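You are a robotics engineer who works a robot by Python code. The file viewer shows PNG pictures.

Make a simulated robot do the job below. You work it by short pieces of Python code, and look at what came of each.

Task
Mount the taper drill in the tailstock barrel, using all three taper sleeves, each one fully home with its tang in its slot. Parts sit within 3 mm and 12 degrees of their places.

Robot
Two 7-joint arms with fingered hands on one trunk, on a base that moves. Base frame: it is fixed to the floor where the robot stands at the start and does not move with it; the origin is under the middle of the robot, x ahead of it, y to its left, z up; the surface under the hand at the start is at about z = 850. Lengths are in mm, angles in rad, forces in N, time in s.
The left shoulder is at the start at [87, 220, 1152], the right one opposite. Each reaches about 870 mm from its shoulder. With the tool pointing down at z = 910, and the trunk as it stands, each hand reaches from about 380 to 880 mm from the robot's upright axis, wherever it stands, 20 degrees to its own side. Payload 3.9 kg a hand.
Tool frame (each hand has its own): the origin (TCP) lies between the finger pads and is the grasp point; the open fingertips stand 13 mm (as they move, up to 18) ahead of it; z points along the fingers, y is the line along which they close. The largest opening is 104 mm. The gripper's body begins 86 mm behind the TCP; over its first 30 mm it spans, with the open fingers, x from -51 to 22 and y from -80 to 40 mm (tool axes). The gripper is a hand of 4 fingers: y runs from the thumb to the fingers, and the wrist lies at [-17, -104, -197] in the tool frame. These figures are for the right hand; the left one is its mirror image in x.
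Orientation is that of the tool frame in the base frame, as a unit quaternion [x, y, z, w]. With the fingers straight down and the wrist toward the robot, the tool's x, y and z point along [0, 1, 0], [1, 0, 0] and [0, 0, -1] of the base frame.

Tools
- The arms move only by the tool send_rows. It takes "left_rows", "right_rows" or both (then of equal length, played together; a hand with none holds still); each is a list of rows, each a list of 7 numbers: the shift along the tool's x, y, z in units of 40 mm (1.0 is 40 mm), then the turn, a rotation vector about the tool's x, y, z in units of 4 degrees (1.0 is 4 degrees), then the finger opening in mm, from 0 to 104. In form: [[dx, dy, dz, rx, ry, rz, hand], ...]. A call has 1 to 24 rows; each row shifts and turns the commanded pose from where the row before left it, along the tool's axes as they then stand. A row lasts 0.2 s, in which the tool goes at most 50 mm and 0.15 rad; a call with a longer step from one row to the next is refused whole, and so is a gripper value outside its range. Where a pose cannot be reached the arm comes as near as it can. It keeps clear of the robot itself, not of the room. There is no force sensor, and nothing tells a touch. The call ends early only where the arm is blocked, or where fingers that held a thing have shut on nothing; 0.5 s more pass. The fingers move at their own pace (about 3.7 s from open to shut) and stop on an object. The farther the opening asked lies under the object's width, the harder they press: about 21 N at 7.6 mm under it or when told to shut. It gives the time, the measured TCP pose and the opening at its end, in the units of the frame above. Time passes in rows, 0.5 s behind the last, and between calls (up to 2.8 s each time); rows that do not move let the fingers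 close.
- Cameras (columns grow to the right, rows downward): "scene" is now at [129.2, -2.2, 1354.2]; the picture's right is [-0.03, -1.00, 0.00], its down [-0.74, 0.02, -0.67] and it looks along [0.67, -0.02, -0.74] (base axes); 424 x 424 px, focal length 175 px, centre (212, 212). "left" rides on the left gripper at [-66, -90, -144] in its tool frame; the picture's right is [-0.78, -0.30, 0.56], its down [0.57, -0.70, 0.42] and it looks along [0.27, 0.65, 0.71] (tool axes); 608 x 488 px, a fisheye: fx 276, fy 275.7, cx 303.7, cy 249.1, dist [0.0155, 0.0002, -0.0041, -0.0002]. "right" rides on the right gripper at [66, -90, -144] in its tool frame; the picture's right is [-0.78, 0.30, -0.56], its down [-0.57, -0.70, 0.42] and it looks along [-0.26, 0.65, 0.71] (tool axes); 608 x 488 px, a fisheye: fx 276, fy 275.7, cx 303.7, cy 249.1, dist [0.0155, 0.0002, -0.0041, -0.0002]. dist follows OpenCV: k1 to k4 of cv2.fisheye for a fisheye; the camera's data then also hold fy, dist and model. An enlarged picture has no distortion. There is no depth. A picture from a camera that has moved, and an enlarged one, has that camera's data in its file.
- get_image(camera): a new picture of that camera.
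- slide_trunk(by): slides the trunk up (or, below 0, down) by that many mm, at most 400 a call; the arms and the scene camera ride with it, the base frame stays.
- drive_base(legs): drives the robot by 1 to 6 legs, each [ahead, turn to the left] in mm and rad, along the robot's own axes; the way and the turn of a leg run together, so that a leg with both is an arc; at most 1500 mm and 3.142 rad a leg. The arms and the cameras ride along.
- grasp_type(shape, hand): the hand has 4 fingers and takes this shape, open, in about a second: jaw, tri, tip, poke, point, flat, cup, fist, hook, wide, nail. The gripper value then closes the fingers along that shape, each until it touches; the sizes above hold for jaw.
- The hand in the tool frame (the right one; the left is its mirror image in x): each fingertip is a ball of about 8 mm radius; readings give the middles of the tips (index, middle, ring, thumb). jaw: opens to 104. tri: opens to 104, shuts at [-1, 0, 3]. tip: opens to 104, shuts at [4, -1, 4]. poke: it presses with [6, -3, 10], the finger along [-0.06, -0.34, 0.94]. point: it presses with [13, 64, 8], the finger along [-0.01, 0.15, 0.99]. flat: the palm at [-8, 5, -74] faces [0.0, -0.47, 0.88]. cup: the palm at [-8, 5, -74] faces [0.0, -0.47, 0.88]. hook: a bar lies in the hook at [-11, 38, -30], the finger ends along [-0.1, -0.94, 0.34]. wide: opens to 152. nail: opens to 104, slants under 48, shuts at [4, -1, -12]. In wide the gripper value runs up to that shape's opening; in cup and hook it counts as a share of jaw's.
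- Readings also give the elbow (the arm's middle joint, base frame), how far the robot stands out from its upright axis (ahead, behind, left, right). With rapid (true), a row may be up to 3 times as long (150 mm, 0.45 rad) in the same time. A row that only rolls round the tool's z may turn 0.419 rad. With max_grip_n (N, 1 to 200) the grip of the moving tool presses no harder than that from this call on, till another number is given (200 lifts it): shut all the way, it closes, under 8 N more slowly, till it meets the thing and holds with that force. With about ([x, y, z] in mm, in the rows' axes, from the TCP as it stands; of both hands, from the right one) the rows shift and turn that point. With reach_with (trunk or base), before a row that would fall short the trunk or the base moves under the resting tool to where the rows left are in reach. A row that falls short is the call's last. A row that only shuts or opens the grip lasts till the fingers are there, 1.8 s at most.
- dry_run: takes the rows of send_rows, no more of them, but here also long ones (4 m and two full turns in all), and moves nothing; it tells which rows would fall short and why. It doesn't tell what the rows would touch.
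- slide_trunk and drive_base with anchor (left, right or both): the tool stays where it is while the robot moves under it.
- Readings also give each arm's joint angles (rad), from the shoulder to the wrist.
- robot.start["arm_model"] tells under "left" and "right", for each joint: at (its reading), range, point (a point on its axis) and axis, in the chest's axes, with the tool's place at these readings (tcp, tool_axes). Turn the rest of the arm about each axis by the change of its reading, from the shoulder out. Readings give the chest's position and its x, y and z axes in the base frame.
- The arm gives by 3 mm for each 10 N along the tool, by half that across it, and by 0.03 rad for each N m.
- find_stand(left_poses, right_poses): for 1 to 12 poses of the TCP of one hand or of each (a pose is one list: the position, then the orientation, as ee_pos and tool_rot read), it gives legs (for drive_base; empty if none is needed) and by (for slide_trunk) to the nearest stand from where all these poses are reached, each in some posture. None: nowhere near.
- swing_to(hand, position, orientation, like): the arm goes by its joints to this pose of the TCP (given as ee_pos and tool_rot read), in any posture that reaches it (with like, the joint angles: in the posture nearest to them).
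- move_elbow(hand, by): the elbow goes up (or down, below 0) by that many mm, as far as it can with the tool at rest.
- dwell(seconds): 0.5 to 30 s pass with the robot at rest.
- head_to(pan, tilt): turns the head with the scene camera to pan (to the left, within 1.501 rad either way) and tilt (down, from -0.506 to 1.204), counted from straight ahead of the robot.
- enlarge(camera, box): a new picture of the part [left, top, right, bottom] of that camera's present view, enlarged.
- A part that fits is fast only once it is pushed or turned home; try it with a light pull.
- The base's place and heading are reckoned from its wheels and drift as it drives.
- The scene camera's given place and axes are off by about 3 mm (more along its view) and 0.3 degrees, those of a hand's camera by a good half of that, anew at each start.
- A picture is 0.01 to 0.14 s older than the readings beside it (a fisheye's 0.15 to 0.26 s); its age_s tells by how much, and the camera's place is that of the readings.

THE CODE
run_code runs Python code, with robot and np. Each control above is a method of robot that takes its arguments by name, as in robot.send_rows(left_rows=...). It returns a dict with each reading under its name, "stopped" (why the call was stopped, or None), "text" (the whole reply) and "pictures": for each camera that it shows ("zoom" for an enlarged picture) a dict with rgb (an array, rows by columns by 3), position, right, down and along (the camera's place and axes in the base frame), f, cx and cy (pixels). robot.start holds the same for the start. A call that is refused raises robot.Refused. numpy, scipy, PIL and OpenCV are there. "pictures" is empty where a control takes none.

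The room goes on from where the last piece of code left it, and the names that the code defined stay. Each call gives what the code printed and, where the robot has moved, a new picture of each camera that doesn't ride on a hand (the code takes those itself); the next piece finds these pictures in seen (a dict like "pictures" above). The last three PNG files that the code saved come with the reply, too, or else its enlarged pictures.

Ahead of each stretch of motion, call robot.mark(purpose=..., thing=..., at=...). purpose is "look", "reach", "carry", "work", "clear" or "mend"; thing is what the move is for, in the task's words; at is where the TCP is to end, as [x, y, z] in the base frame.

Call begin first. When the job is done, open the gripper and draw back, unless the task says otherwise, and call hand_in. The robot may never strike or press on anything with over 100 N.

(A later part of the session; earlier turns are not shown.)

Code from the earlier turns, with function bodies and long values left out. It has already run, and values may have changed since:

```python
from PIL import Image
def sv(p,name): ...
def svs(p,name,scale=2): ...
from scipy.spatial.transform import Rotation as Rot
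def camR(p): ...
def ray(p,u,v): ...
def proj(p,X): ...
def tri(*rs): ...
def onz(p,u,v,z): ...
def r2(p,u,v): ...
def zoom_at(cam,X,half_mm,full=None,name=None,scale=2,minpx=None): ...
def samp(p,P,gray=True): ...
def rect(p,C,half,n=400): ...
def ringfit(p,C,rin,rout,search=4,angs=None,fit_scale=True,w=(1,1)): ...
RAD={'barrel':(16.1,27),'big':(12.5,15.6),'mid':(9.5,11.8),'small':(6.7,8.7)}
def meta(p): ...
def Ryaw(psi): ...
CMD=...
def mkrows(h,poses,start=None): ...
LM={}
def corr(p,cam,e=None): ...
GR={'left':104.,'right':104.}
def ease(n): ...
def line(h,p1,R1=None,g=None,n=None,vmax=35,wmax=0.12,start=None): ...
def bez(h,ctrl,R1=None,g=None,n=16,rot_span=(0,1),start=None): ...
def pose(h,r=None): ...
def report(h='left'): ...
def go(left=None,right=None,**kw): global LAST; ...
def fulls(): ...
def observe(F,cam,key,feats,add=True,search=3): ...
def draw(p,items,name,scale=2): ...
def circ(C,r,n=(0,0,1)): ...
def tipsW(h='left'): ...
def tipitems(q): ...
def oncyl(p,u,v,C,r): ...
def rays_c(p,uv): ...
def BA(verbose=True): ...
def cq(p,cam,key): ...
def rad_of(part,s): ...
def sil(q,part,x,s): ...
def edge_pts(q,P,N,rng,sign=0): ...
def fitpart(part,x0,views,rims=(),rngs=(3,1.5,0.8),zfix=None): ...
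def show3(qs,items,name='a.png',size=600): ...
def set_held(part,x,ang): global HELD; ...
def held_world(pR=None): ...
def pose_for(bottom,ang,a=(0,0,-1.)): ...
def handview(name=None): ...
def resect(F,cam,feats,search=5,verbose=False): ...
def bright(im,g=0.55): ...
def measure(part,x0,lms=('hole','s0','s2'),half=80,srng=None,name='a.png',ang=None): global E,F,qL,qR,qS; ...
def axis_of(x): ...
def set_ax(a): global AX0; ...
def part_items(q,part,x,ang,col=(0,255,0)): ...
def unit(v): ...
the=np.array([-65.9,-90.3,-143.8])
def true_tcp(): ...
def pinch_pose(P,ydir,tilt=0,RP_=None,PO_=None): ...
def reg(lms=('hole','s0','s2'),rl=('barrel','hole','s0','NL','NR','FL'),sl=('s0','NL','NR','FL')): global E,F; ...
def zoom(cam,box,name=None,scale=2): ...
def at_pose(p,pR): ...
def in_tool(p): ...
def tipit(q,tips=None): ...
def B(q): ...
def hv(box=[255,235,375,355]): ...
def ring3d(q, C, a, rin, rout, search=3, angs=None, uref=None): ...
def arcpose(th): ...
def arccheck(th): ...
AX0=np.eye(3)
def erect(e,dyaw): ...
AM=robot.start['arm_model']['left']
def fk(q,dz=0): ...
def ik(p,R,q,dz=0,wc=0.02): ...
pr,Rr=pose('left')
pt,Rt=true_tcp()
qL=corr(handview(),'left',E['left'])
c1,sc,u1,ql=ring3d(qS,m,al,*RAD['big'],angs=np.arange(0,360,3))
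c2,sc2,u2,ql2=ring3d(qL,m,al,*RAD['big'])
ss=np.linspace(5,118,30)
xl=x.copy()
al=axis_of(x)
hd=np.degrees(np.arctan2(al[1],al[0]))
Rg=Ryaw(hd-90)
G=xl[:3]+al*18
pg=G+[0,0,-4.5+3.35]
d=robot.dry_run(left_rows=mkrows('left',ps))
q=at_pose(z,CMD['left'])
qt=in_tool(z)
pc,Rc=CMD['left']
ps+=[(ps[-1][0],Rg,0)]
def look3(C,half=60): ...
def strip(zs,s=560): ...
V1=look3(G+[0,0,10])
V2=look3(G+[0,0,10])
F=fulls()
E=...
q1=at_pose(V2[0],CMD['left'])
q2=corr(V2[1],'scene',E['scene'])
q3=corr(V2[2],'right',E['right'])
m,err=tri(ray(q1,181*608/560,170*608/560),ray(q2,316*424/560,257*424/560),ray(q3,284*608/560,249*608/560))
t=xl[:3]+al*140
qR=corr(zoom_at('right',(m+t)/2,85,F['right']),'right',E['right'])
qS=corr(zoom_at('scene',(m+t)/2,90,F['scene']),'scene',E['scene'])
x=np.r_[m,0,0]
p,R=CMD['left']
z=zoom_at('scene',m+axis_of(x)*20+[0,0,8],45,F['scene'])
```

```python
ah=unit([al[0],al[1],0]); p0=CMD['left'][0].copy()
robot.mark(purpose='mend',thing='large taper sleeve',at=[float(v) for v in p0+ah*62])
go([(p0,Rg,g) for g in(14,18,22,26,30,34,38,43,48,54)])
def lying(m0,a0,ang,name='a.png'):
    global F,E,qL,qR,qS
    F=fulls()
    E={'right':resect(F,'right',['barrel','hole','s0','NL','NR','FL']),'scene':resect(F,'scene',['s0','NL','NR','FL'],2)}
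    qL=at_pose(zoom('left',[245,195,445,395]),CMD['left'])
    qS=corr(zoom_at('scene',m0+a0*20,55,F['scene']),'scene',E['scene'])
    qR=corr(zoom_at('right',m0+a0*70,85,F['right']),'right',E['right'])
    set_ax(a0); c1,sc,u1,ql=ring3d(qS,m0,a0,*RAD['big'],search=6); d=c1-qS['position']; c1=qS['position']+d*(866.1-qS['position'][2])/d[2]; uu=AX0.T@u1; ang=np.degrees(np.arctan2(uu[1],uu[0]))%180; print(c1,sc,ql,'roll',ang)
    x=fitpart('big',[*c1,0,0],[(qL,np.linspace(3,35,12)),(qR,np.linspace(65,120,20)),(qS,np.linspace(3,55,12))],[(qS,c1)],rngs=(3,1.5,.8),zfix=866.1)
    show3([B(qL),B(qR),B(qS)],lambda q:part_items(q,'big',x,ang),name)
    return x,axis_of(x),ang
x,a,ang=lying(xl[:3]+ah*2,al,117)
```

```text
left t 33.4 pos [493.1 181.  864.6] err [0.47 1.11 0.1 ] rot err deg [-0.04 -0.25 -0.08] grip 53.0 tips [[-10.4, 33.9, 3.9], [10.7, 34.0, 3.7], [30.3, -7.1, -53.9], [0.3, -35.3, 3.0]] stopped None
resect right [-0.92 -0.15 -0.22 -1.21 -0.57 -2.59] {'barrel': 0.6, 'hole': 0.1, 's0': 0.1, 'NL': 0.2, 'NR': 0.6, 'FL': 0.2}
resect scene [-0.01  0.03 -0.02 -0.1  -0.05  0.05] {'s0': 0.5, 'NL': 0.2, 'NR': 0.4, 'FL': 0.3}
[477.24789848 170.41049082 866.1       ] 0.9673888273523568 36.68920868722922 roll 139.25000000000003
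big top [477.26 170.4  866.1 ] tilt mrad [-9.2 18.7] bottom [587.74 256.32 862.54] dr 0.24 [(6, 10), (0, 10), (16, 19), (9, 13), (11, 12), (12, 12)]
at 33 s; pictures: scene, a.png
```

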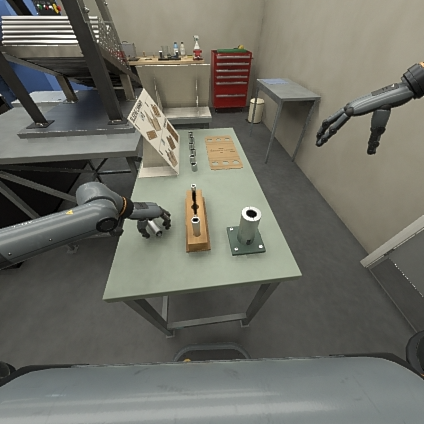

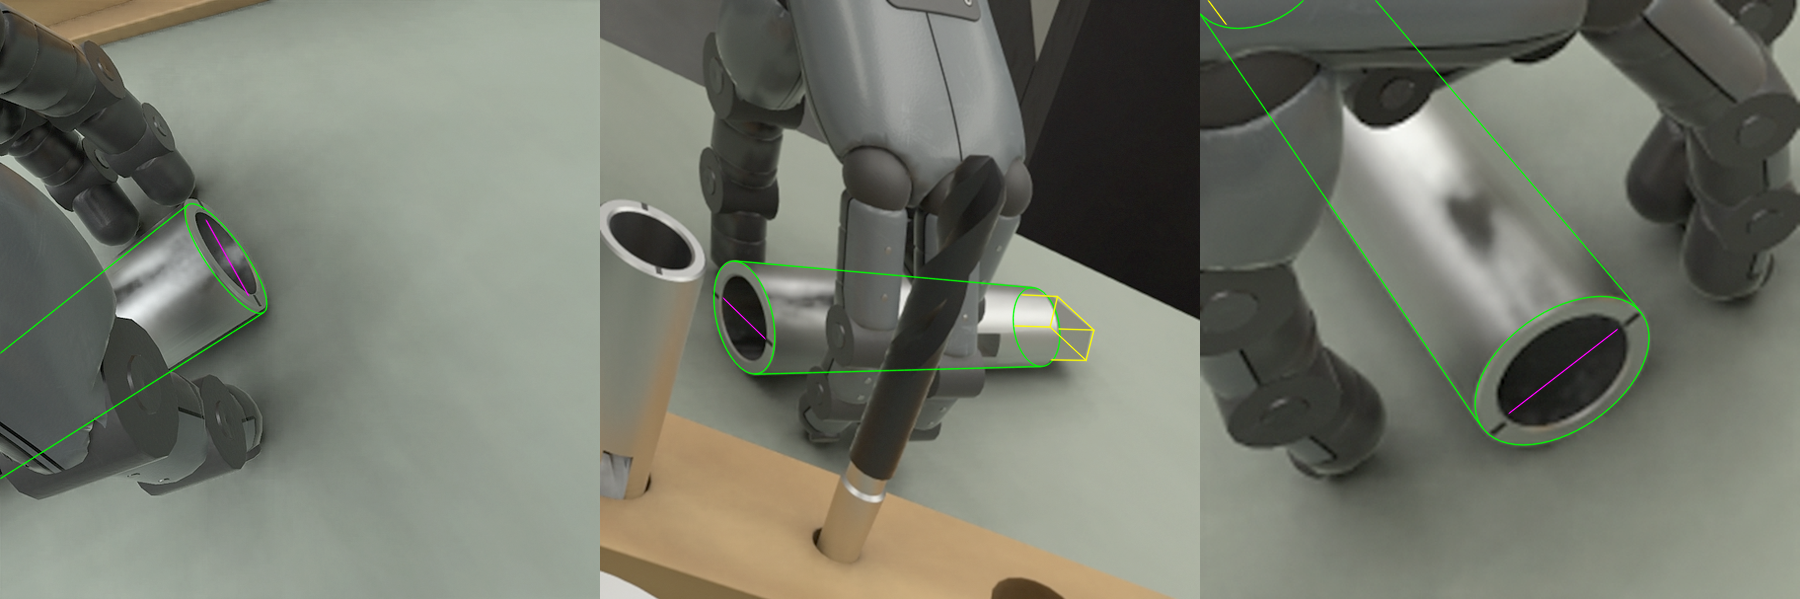

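```python
xl=x.copy(); al=a.copy(); set_ax(al); xl[3:]=0; hd=np.degrees(np.arctan2(al[1],al[0])); ah=unit([al[0],al[1],0])
Rg=Ryaw(hd-90); G=xl[:3]+al*81; pg=np.array([G[0]-0.3,G[1]-0.3,862.9]); print(pg,hd)
robot.mark(purpose='mend',thing='large taper sleeve',at=[float(v) for v in pg])
p0=CMD['left'][0]
ps=bez('left',[(p0+pg)/2+[0,0,7],pg],Rg,g=44,n=7); ps+=[(pg,Rg,0)]
go(ps)
V1=look3(G+[0,0,10],90)
LAST=robot.dwell(seconds=1.5); report()
V2=look3(G+[0,0,10],90)
Image.fromarray(np.vstack([strip(V1),strip(V2)])).save('a.png')
```

```text
[540.88011346 219.8097433  862.9       ] 37.87540162298627
left t 37.2 pos [541.7 221.  862.6] err [ 0.82  1.19 -0.3 ] rot err deg [-0.03 -0.25 -0.21] grip 21.3 tips [[-7.7, 18.9, 4.5], [11.0, 18.7, 2.2], [29.9, -5.9, -62.7], [-0.1, -18.9, 2.6]] stopped None
left t 38.7 pos [541.8 221.  862.6] err [ 0.92  1.19 -0.3 ] rot err deg [-0.03 -0.25 -0.21] grip 21.3 tips [[-7.7, 18.9, 4.5], [11.0, 18.7, 2.2], [30.4, -4.3, -62.6], [-0.1, -18.9, 2.6]] stopped None
at 39 s; pictures: scene, a.png
```

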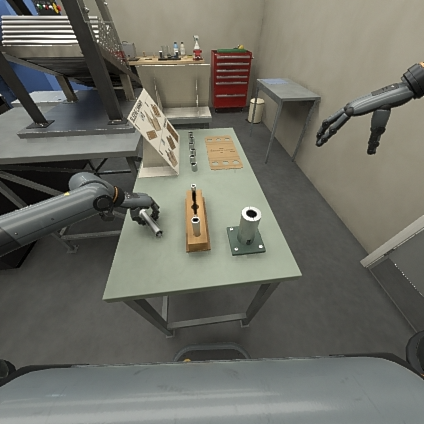

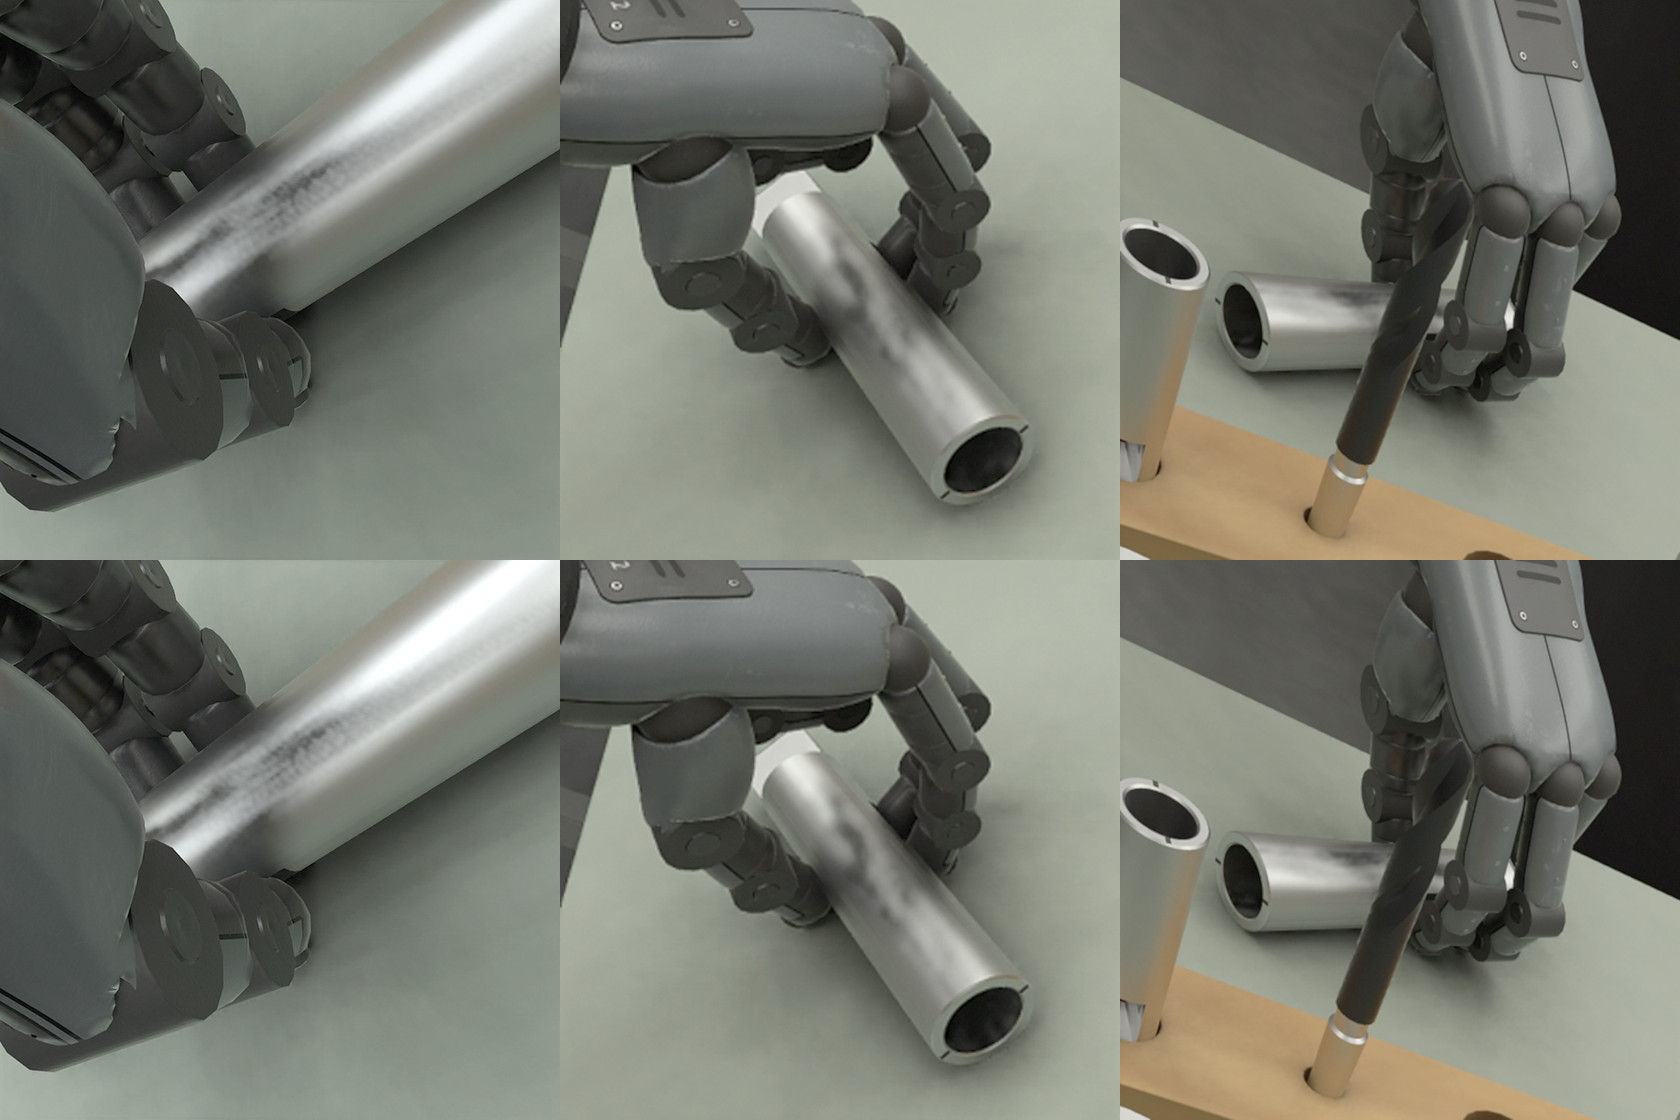

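```python
robot.mark(purpose='carry',thing='large taper sleeve',at=[452,-175,1010])
go(line('left',pg+[0,0,12],n=5))
V3=look3(G+[0,0,10],90)
Image.fromarray(np.vstack([strip(V2),strip(V3)])).save('a.png')
```

```text
left t 40.2 pos [542.  221.  875.3] err [1.12 1.19 0.4 ] rot err deg [ 0.   -0.36 -0.21] grip 21.4 tips [[-7.7, 18.9, 4.5], [11.2, 17.8, 3.4], [30.4, -4.3, -62.6], [-0.1, -18.9, 2.6]] stopped None
at 40 s; pictures: scene, a.png
```

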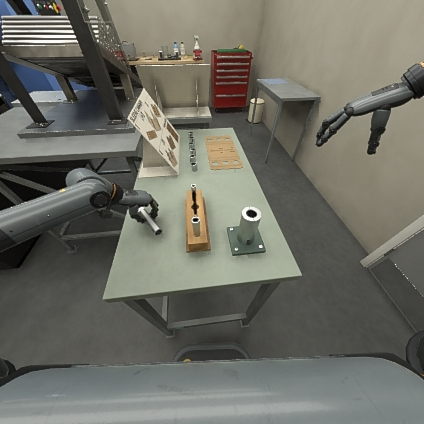

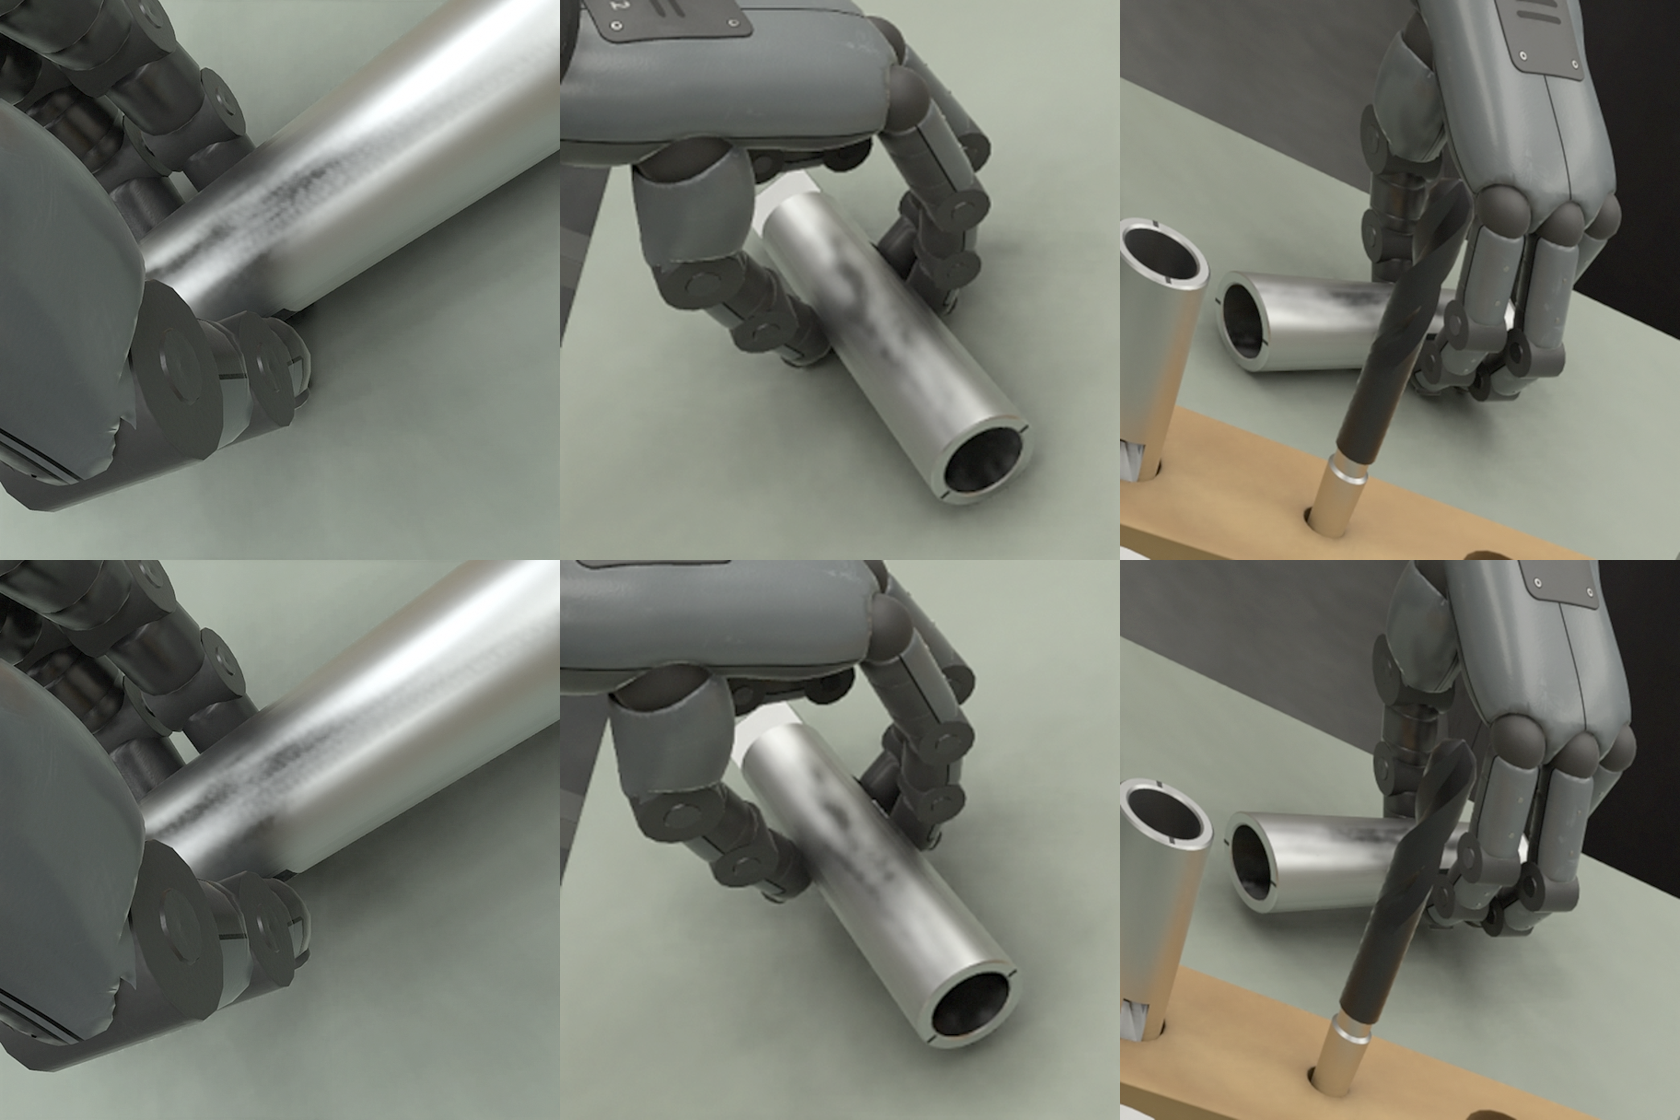

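```python
F=fulls()
E={'right':resect(F,'right',['barrel','hole','s0','NL','NR','FL']),'scene':resect(F,'scene',['s0','NL','NR','FL'],2)}
m0=xl[:3]+[0,0,10.5]
qL=at_pose(zoom('left',[265,175,465,375]),CMD['left'])
qS=corr(zoom_at('scene',m0+al*65,80,F['scene']),'scene',E['scene'])
qR=corr(zoom_at('right',m0+al*65,80,F['right']),'right',E['right'])
rr=[ring3d(q,m0,al,*RAD['big'],search=5) for q in(qS,qR)]
for r in rr: uu=AX0.T@r[2]; print(r[0],r[1],np.degrees(np.arctan2(uu[1],uu[0]))%180,r[3])
x=fitpart('big',[*m0,0,0],[(qL,np.linspace(3,70,20)),(qR,np.linspace(3,55,15)),(qS,np.linspace(3,118,30))],[(qS,rr[0][0]),(qR,rr[1][0])],rngs=(3,1.5,.8))
uu=AX0.T@rr[0][2]; ang=np.degrees(np.arctan2(uu[1],uu[0]))%180
show3([B(qL),B(qR),B(qS)],lambda q:part_items(q,'big',x,ang))
p,R=CMD['left']; a=axis_of(x); u=unit(rr[0][2]-a*(a@rr[0][2]))
HELD=dict(part='big',top=R.T@(x[:3]-p),a=R.T@a,u=R.T@u); print(HELD)
```

```text
resect right [-0.6   0.24  0.09 -0.9  -1.21 -2.21] {'barrel': 0.1, 'hole': 0.3, 's0': 0.2, 'NL': 0.2, 'NR': 0.3, 'FL': 0.4}
resect scene [ 0.01  0.02 -0.02 -0.05  0.04  0.01] {'s0': 0.5, 'NL': 0.2, 'NR': 0.4, 'FL': 0.2}
[476.91363488 170.73066457 873.81302048] 0.9393343033158241 142.75 38.81713126749023
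[477.26276869 170.34264314 875.28343774] 0.9912325532601463 137.75 25.06236588106219
big top [477.24 170.47 875.11] tilt mrad [27.9 35.3] bottom [586.81 257.59 877.68] dr -0.13 [(1, 20), (20, 20), (1, 15), (15, 15), (25, 29), (3, 29)]
{'part': 'big', 'top': array([-80.52101497,  -0.12550516,  -0.20991587]), 'a': array([ 0.99977451, -0.01073423, -0.0183222 ]), 'u': array([-0.00567432, -0.96649942,  0.25660608])}
at 40 s; pictures: a.png
```

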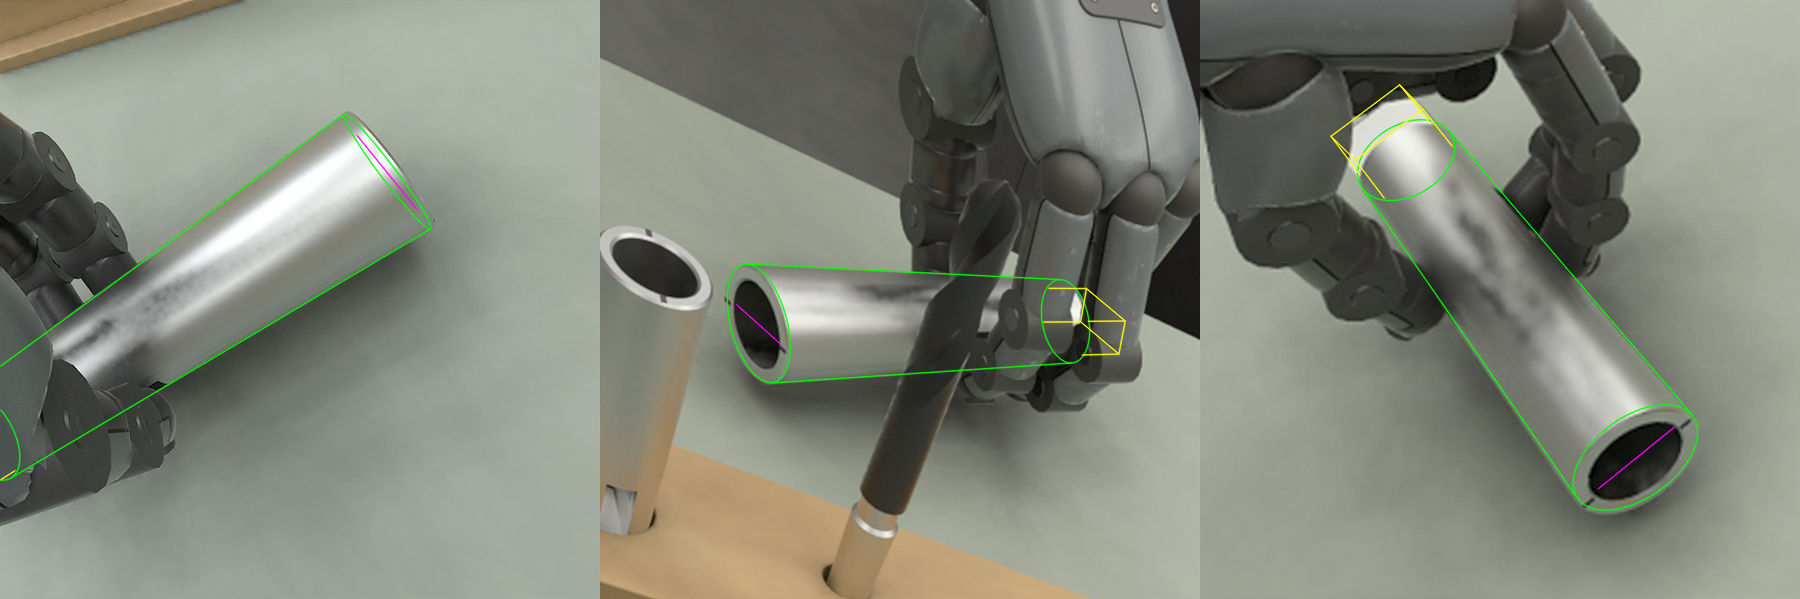

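```python
u=AX0@np.array([np.cos(np.radians(139.5)),np.sin(np.radians(139.5)),0]); u=unit(u-a*(a@u)); HELD['u']=R.T@u
AX0=np.eye(3)
BC=LM['barrel'].copy()
def lean_pose(th,h,ang=185):
    Bp=BC+[0,0,h]; p,R=pose_for(Bp,ang); ax=unit(np.r_[R[:2,1],0])
    Q=Rot.from_rotvec(ax*np.radians(90-th)).as_matrix()
    return Bp+Q@(p-Bp),Q@R
for th,h in((0,25),(30,6),(60,3),(90,3),(90,-36)):
    p,R=lean_pose(th,h); print(th,p.round(),'z',R[:,2].round(2),'x',R[:,0].round(2),'cam',(p+R@the).round(),'wrist',(p+R@[17,-104,-197]).round(),'top',(p+R@HELD['top']).round())
pA_,RA_=lean_pose(8,22)
p0=CMD['left'][0]
ps=bez('left',[p0+[0,0,190],[520,150,1110],[480,-50,1110],pA_+[0,0,70],pA_],RA_,n=24,rot_span=(0.05,0.9))
for p,R,g in ps: print(p.round(),end=' ')
ps2=[(*lean_pose(th,4),0) for th in(20,40,60,80,90)]+[(*lean_pose(90,-36),0)]
print(robot.dry_run(left_rows=mkrows('left',ps[1::2]+ps2))['text'])
q=np.array(LAST['left_joint angles'])
for p,R,g in ps[5::6]+ps2:
    q,er=ik(p,R,q); print(q.round(2),round(er,1),fk(q)[2][3].round())
```

```text
0 [ 446. -182. 1011.] z [-0.   -0.02 -1.  ] x [ 0.13  0.99 -0.02] cam [ 348. -233. 1156.] wrist [ 345. -148. 1208.] top [ 436. -262. 1013.]
30 [ 447. -175. 1022.] z [-0.06 -0.51 -0.86] x [ 0.11  0.85 -0.52] cam [ 359. -146. 1179.] wrist [ 357.  -46. 1182.] top [ 438. -243. 1064.]
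60 [ 449. -154. 1042.] z [-0.1  -0.87 -0.48] x [ 0.07  0.48 -0.87] cam [ 370.  -49. 1168.] wrist [ 367.   38. 1121.] top [ 444. -192. 1112.]
90 [ 453. -124. 1051.] z [-0.12 -0.99  0.02] x [ 0.01 -0.02 -1.  ] cam [ 379.   30. 1113.] wrist [ 372.   83. 1029.] top [ 452. -123. 1131.]
90 [ 453. -124. 1012.] z [-0.12 -0.99  0.02] x [ 0.01 -0.02 -1.  ] cam [ 379.   30. 1074.] wrist [372.  83. 990.] top [ 452. -123. 1092.]
[541. 220. 878.] [541. 220. 886.] [541. 219. 898.] [540. 218. 916.] [540. 216. 937.] [538. 211. 962.] [536. 202. 989.] [ 533.  188. 1016.] [ 527.  166. 1041.] [ 521.  138. 1061.] [ 513.  105. 1075.] [ 505.   70. 1084.] [ 497.   35. 1089.] [ 4.890e+02 -1.000e+00  1.091e+03] [ 481.  -35. 1090.] [ 473.  -68. 1087.] [ 466.  -98. 1081.] [ 460. -124. 1074.] [ 455. -147. 1064.] [ 450. -164. 1052.] [ 448. -175. 1039.] [ 446. -180. 1027.] [ 446. -181. 1019.] [ 446. -182. 1017.] every row is in reach
left fingertips at the last pose, as now bent (base frame): [[472.0, -130.0, 1019.0], [471.0, -129.0, 1000.0], [456.0, -62.0, 980.0], [434.0, -125.0, 1011.0]]
[ 0.63  1.43 -0.55  2.15  1.55 -1.    0.03] 0.0 [ 185.  493. 1132.]
[ 1.06  1.16 -0.64  2.31  1.3  -1.39  0.86] 0.0 [ 278.  440. 1141.]
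[ 1.75  0.74 -1.29  2.16  1.18 -1.4   1.75] 0.0 [ 359.  291. 1252.]
[ 1.86  0.53 -1.49  2.06  1.11 -1.31  1.97] 0.0 [ 367.  227. 1261.]
[ 1.6   0.61 -1.39  2.15  0.88 -1.27  2.02] 0.0 [ 376.  271. 1195.]
[ 1.    0.56 -1.04  2.25  0.54 -1.27  1.85] 0.0 [ 338.  308. 1033.]
[ 0.44  0.25 -0.76  2.29  0.35 -1.16  1.5 ] 0.0 [223. 263. 897.]
[ 0.41  0.56 -0.85  2.29  0.29 -0.59  1.89] 0.0 [211. 349. 920.]
[ 0.34  0.58 -0.87  2.24  0.17 -0.35  2.05] 0.0 [190. 356. 913.]
[ 0.27  0.56 -0.89  2.17  0.15 -0.26  1.98] 0.0 [170. 353. 903.]
at 40 s; pictures: scene
```

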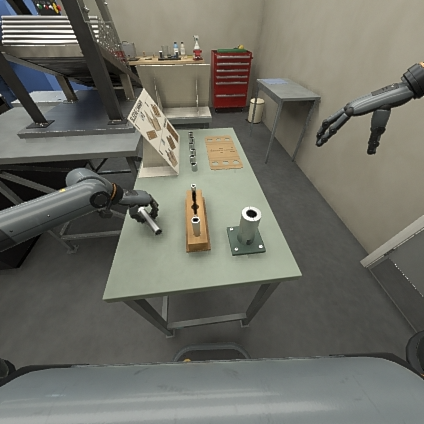

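```python
p,R=CMD['left']; Wr=p+R@[17,-104,-197]; hx=R@unit([0,0.602,0.7985]); q=np.array(LAST['left_joint angles'])
def jaxes(q):
    R=np.eye(3); out=[]
    for i in range(7):
        out.append(R@np.array(AM['axis'][i])); R=R@Rot.from_rotvec(np.array(AM['axis'][i])*(q[i]-AM['at'][i])).as_matrix()
    return out
a6=jaxes(q)[5]; print(a6,q)
it=[(circ(Wr+hx*s,40,hx),(255,0,0)) for s in(55,80,105)]+[(circ(Wr+a6*s,45,a6),(0,255,0)) for s in(-50,50)]
q1=corr(zoom_at('scene',Wr+hx*50,150,F['scene']),'scene',E['scene']); q2=corr(zoom_at('right',Wr+hx*80,110,F['right']),'right',E['right'])
show3([B(q1),B(q2)],lambda q:it,size=850)
```

```text
[-0.70217932 -0.70564654  0.09444961] [ 0.606  1.384 -0.737  2.075  1.496 -0.841 -0.162]
at 40 s; pictures: a.png
```

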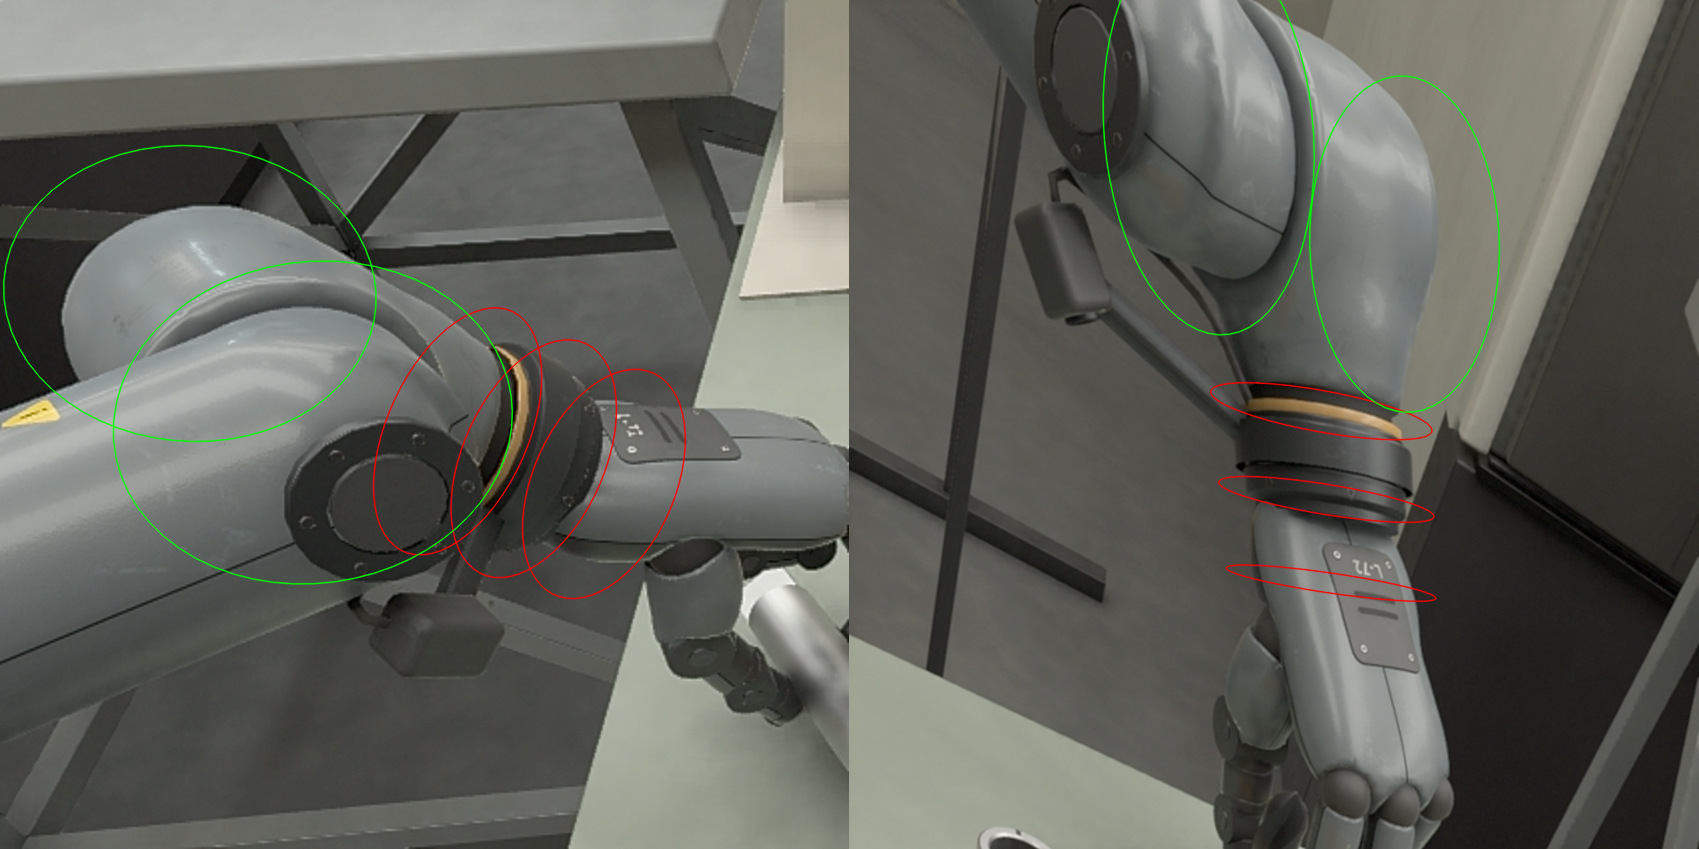

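```python
robot.mark(purpose='carry',thing='large taper sleeve',at=[float(v) for v in lean_pose(90,-30)[0]])
go(ps); print(LAST['left_elbow'],LAST['left_joint angles'])
def held_x():
    p,R=CMD['left']; a=R@HELD['a']; set_ax(a); uu=AX0.T@R@HELD['u']
    return np.r_[p+R@HELD['top'],0,0],np.degrees(np.arctan2(uu[1],uu[0]))
def snap(C,half=85,lbox=[265,175,465,375],rl=('hole','s0','NL','NR','FL'),sl=('s0','NL','NR','FL')):
    global F,E,qL,qR,qS
    F=fulls()
    E={'right':resect(F,'right',rl),'scene':resect(F,'scene',sl,2)}
    qL=at_pose(zoom('left',lbox),CMD['left'])
    qS=corr(zoom_at('scene',C,half,F['scene']),'scene',E['scene'])
    qR=corr(zoom_at('right',C,half,F['right']),'right',E['right'])
x,ang=held_x(); qLprev=qL
snap(x[:3]+axis_of(x)*80)
bar=lambda:[(circ(BC,15.6),(255,0,0))]
show3([B(qL),B(qR),B(qS)],lambda q:part_items(q,'big',x,ang)+bar())
Image.fromarray(bright(np.hstack([qLprev['rgb'],qL['rgb']]),.7)).save('b.png')
```

```text
left t 45.4 pos [ 447.  -182.1 1015.9] err [ 1.02 -0.58 -0.74] rot err deg [ 0.2   0.06 -0.18] grip 21.4 tips [[-7.7, 18.9, 4.5], [11.2, 17.8, 3.4], [30.4, -4.3, -62.6], [-0.1, -18.9, 2.6]] stopped None
[378.3, 225.5, 1156.3] [1.504, 0.414, -1.229, 2.021, 0.897, -1.6, 1.791]
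resect right [-0.88  0.32 -0.06 -0.7  -0.8  -2.05] {'hole': 0.4, 's0': 0.2, 'NL': 0.5, 'FL': 0.6}
resect scene [-0.01  0.01 -0.01  0.03 -0.05  0.04] {'s0': 0.5, 'NL': 0.2, 'NR': 0.1, 'FL': 0.2}
at 45 s; pictures: scene, a.png, b.png
```

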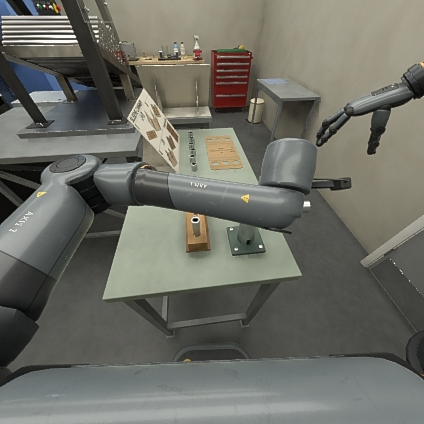

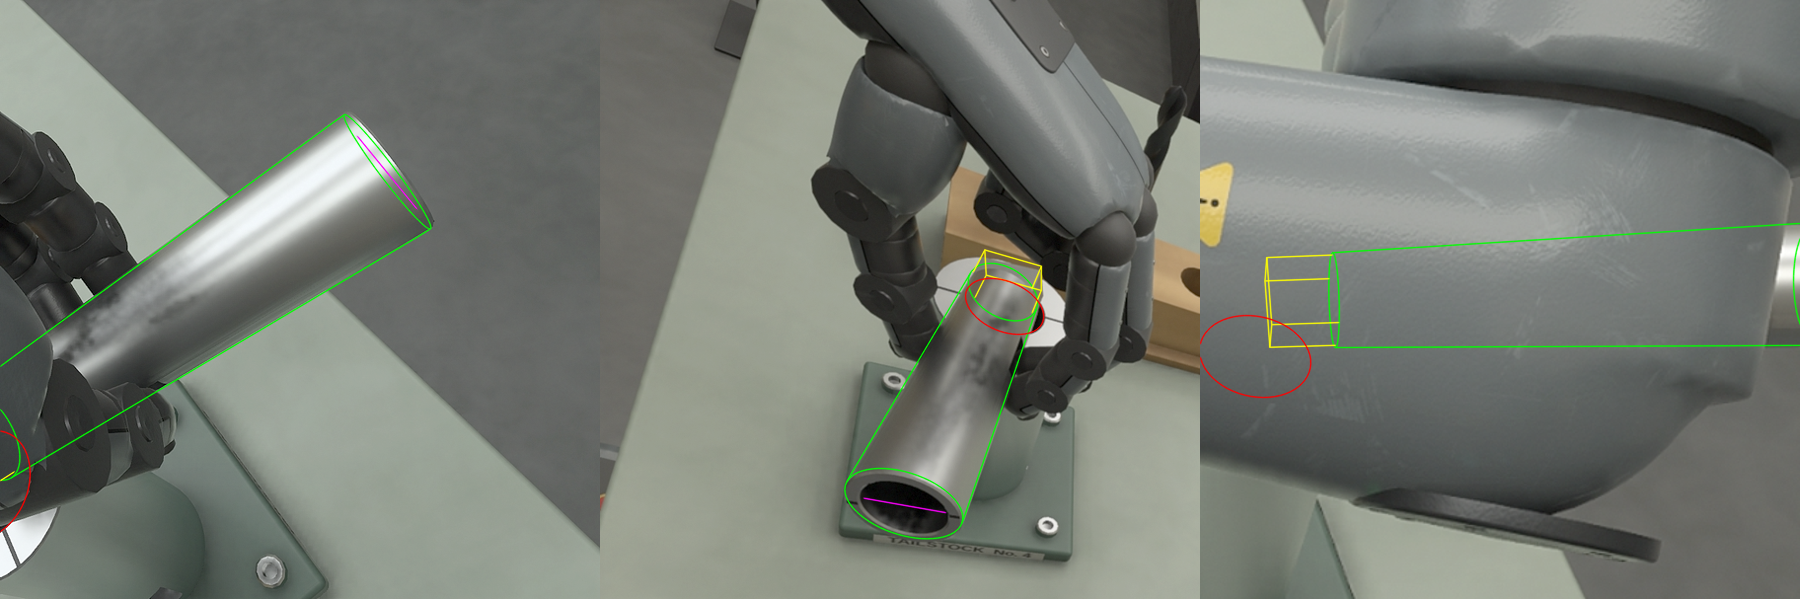

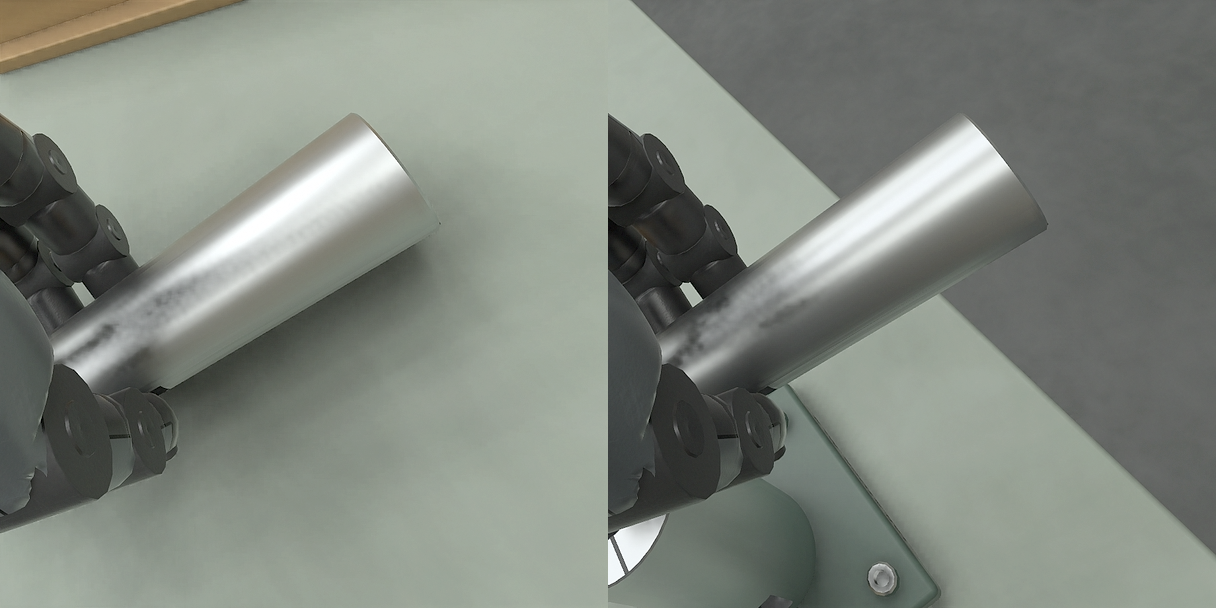

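```python
AX0=np.eye(3)
hh=lambda th: np.interp(th,[8,20,32,45,90],[22,11,6,2,0])
ps=[(*lean_pose(th,hh(th)),0) for th in 8+(62-8)*ease(16)]
go(ps); print(LAST['left_elbow'],LAST['left_joint angles'])
x,ang=held_x(); qLprev=qL
snap(x[:3]+axis_of(x)*80)
show3([B(qL),B(qR),B(qS)],lambda q:part_items(q,'big',x,ang)+bar())
Image.fromarray(bright(np.hstack([qLprev['rgb'],qL['rgb']]),.7)).save('b.png')
```

```text
left t 49.0 pos [ 450.1 -151.6 1043. ] err [0.69 0.38 1.98] rot err deg [ 0.42 -0.22  0.13] grip 10.5 tips [[-6.8, 6.8, 0.6], [10.2, 3.8, 0.5], [29.5, -4.5, -63.8], [-1.8, -3.7, -1.0]] stopped None
[293.3, 366.5, 1013.4] [0.815, 0.737, -1.049, 2.309, 0.34, -0.824, 2.077]
resect right [-0.96  0.15 -0.03 -0.34 -0.83 -2.05] {'hole': 0.5, 's0': 0.3, 'NL': 0.2, 'FL': 0.3}
resect scene [ 0.01  0.02 -0.02 -0.02  0.03  0.02] {'s0': 0.5, 'NL': 0.5, 'NR': 0.3, 'FL': 0.3}
at 49 s; pictures: scene, a.png, b.png
```

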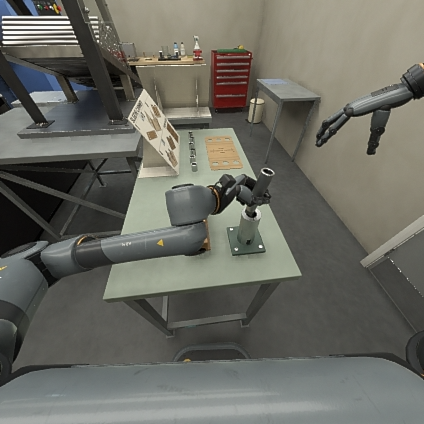

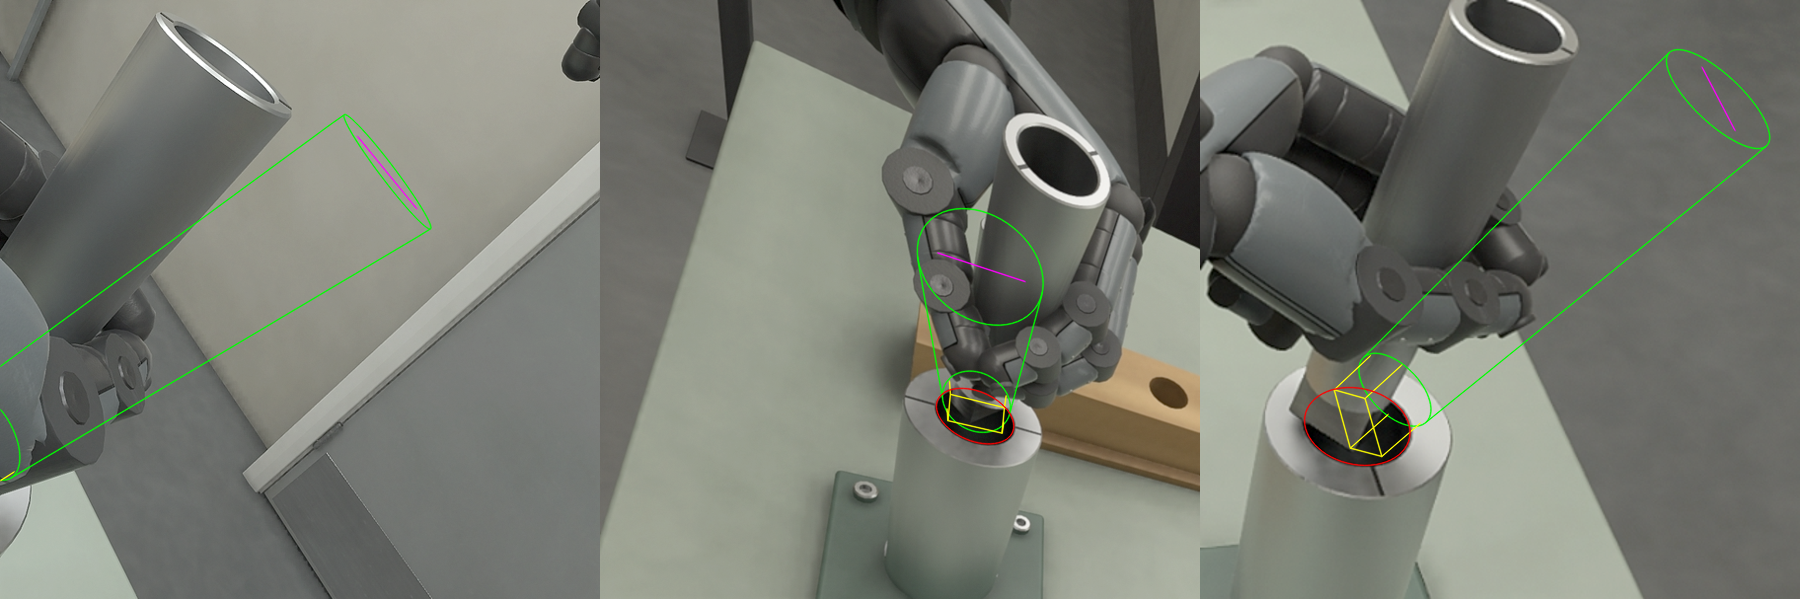

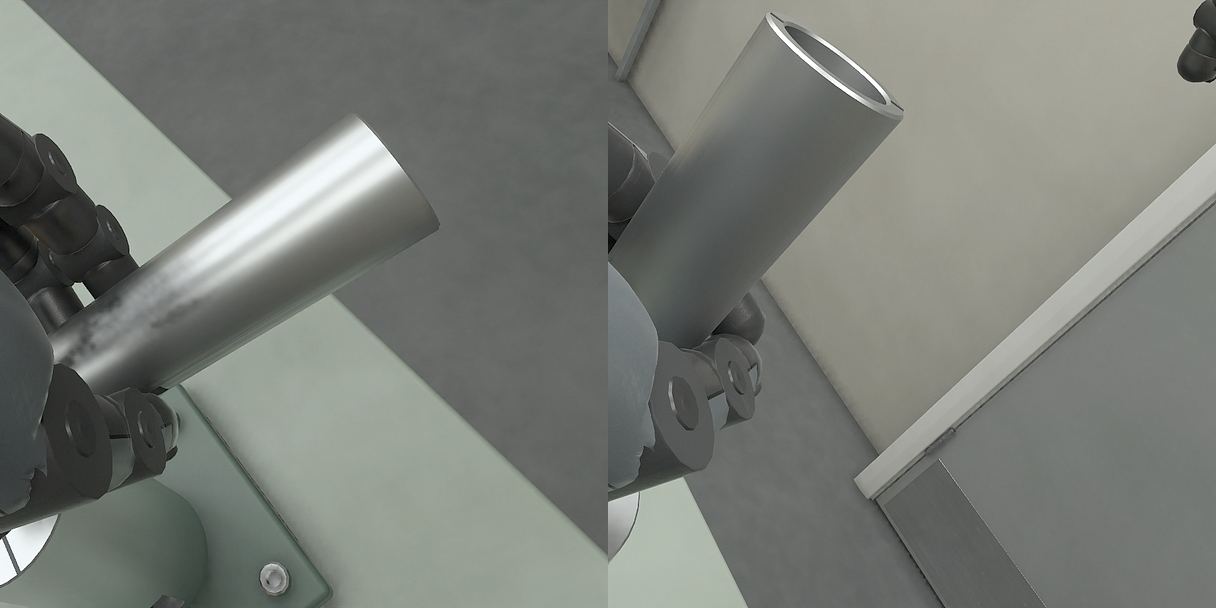

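```python
m,err=tri(ray(qL,226*608/600,62*608/600),ray(qR,457*608/600,160*608/600),ray(qS,313*424/600,26*424/600)); print(m,err)
snap(m-[0,-10,70],90,[215,145,435,365])
t=onz(qS,212,212,988); 
qS2=corr(zoom_at('scene',BC+[0,0,8],32,F['scene']),'scene',E['scene']); qR2=corr(zoom_at('right',BC+[0,0,8],32,F['right']),'right',E['right'])
a0=unit(BC+[-4,9,2]-m); set_ax(a0)
rr=[ring3d(q,m,a0,*RAD['big'],search=4) for q in(qS,qR)]
for r in rr: uu=AX0.T@r[2]; print(r[0],r[1],np.degrees(np.arctan2(uu[1],uu[0]))%180,r[3])
ang=np.degrees(np.arctan2(uu[1],uu[0]))%180
x=fitpart('big',[*m,0,0],[(qL,np.linspace(3,55,20)),(qR,np.linspace(3,55,15)),(qS,np.r_[np.linspace(3,55,15),np.linspace(112,121,8)])],[(qS,rr[0][0]),(qR,rr[1][0])],rngs=(3,1.5,.8))
print(axis_of(x))
show3([B(qL),B(qR),B(qS)],lambda q:part_items(q,'big',x,ang)+bar())
Image.fromarray(np.vstack([np.hstack([draw(B(q),it(q),None,650/q['rgb'].shape[0])[:649,:649] for q in(qR2,qS2)]) for it in(lambda q:[],lambda q:part_items(q,'big',x,ang)+bar())])).save('b.png')
```

```text
[ 457.8 -138.1 1124.2] [1.0, 0.5, 1.0]
resect right [-0.97  0.15 -0.02 -0.34 -0.83 -2.04] {'hole': 0.5, 's0': 0.3, 'NL': 0.2, 'FL': 0.3}
resect scene [ 0.01  0.02 -0.02 -0.02  0.03  0.01] {'s0': 0.5, 'NL': 0.5, 'NR': 0.3, 'FL': 0.3}
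[ 459.5986447  -138.84843073 1123.92964165] 1.0121655648288408 55.25000000000001 64.25215370979787
[ 458.10441661 -137.34653966 1124.31470474] 1.0067075456381143 50.50000000000001 145.85580597444834
big top [ 458.21 -138.39 1124.88] tilt mrad [36.3 -8.5] bottom [ 453.05 -114.5   987.03] dr 0.07 [(16, 20), (20, 20), (14, 15), (13, 15), (18, 22), (12, 23)]
[-0.03684093  0.1706348  -0.98464537]
at 49 s; pictures: a.png, b.png
```

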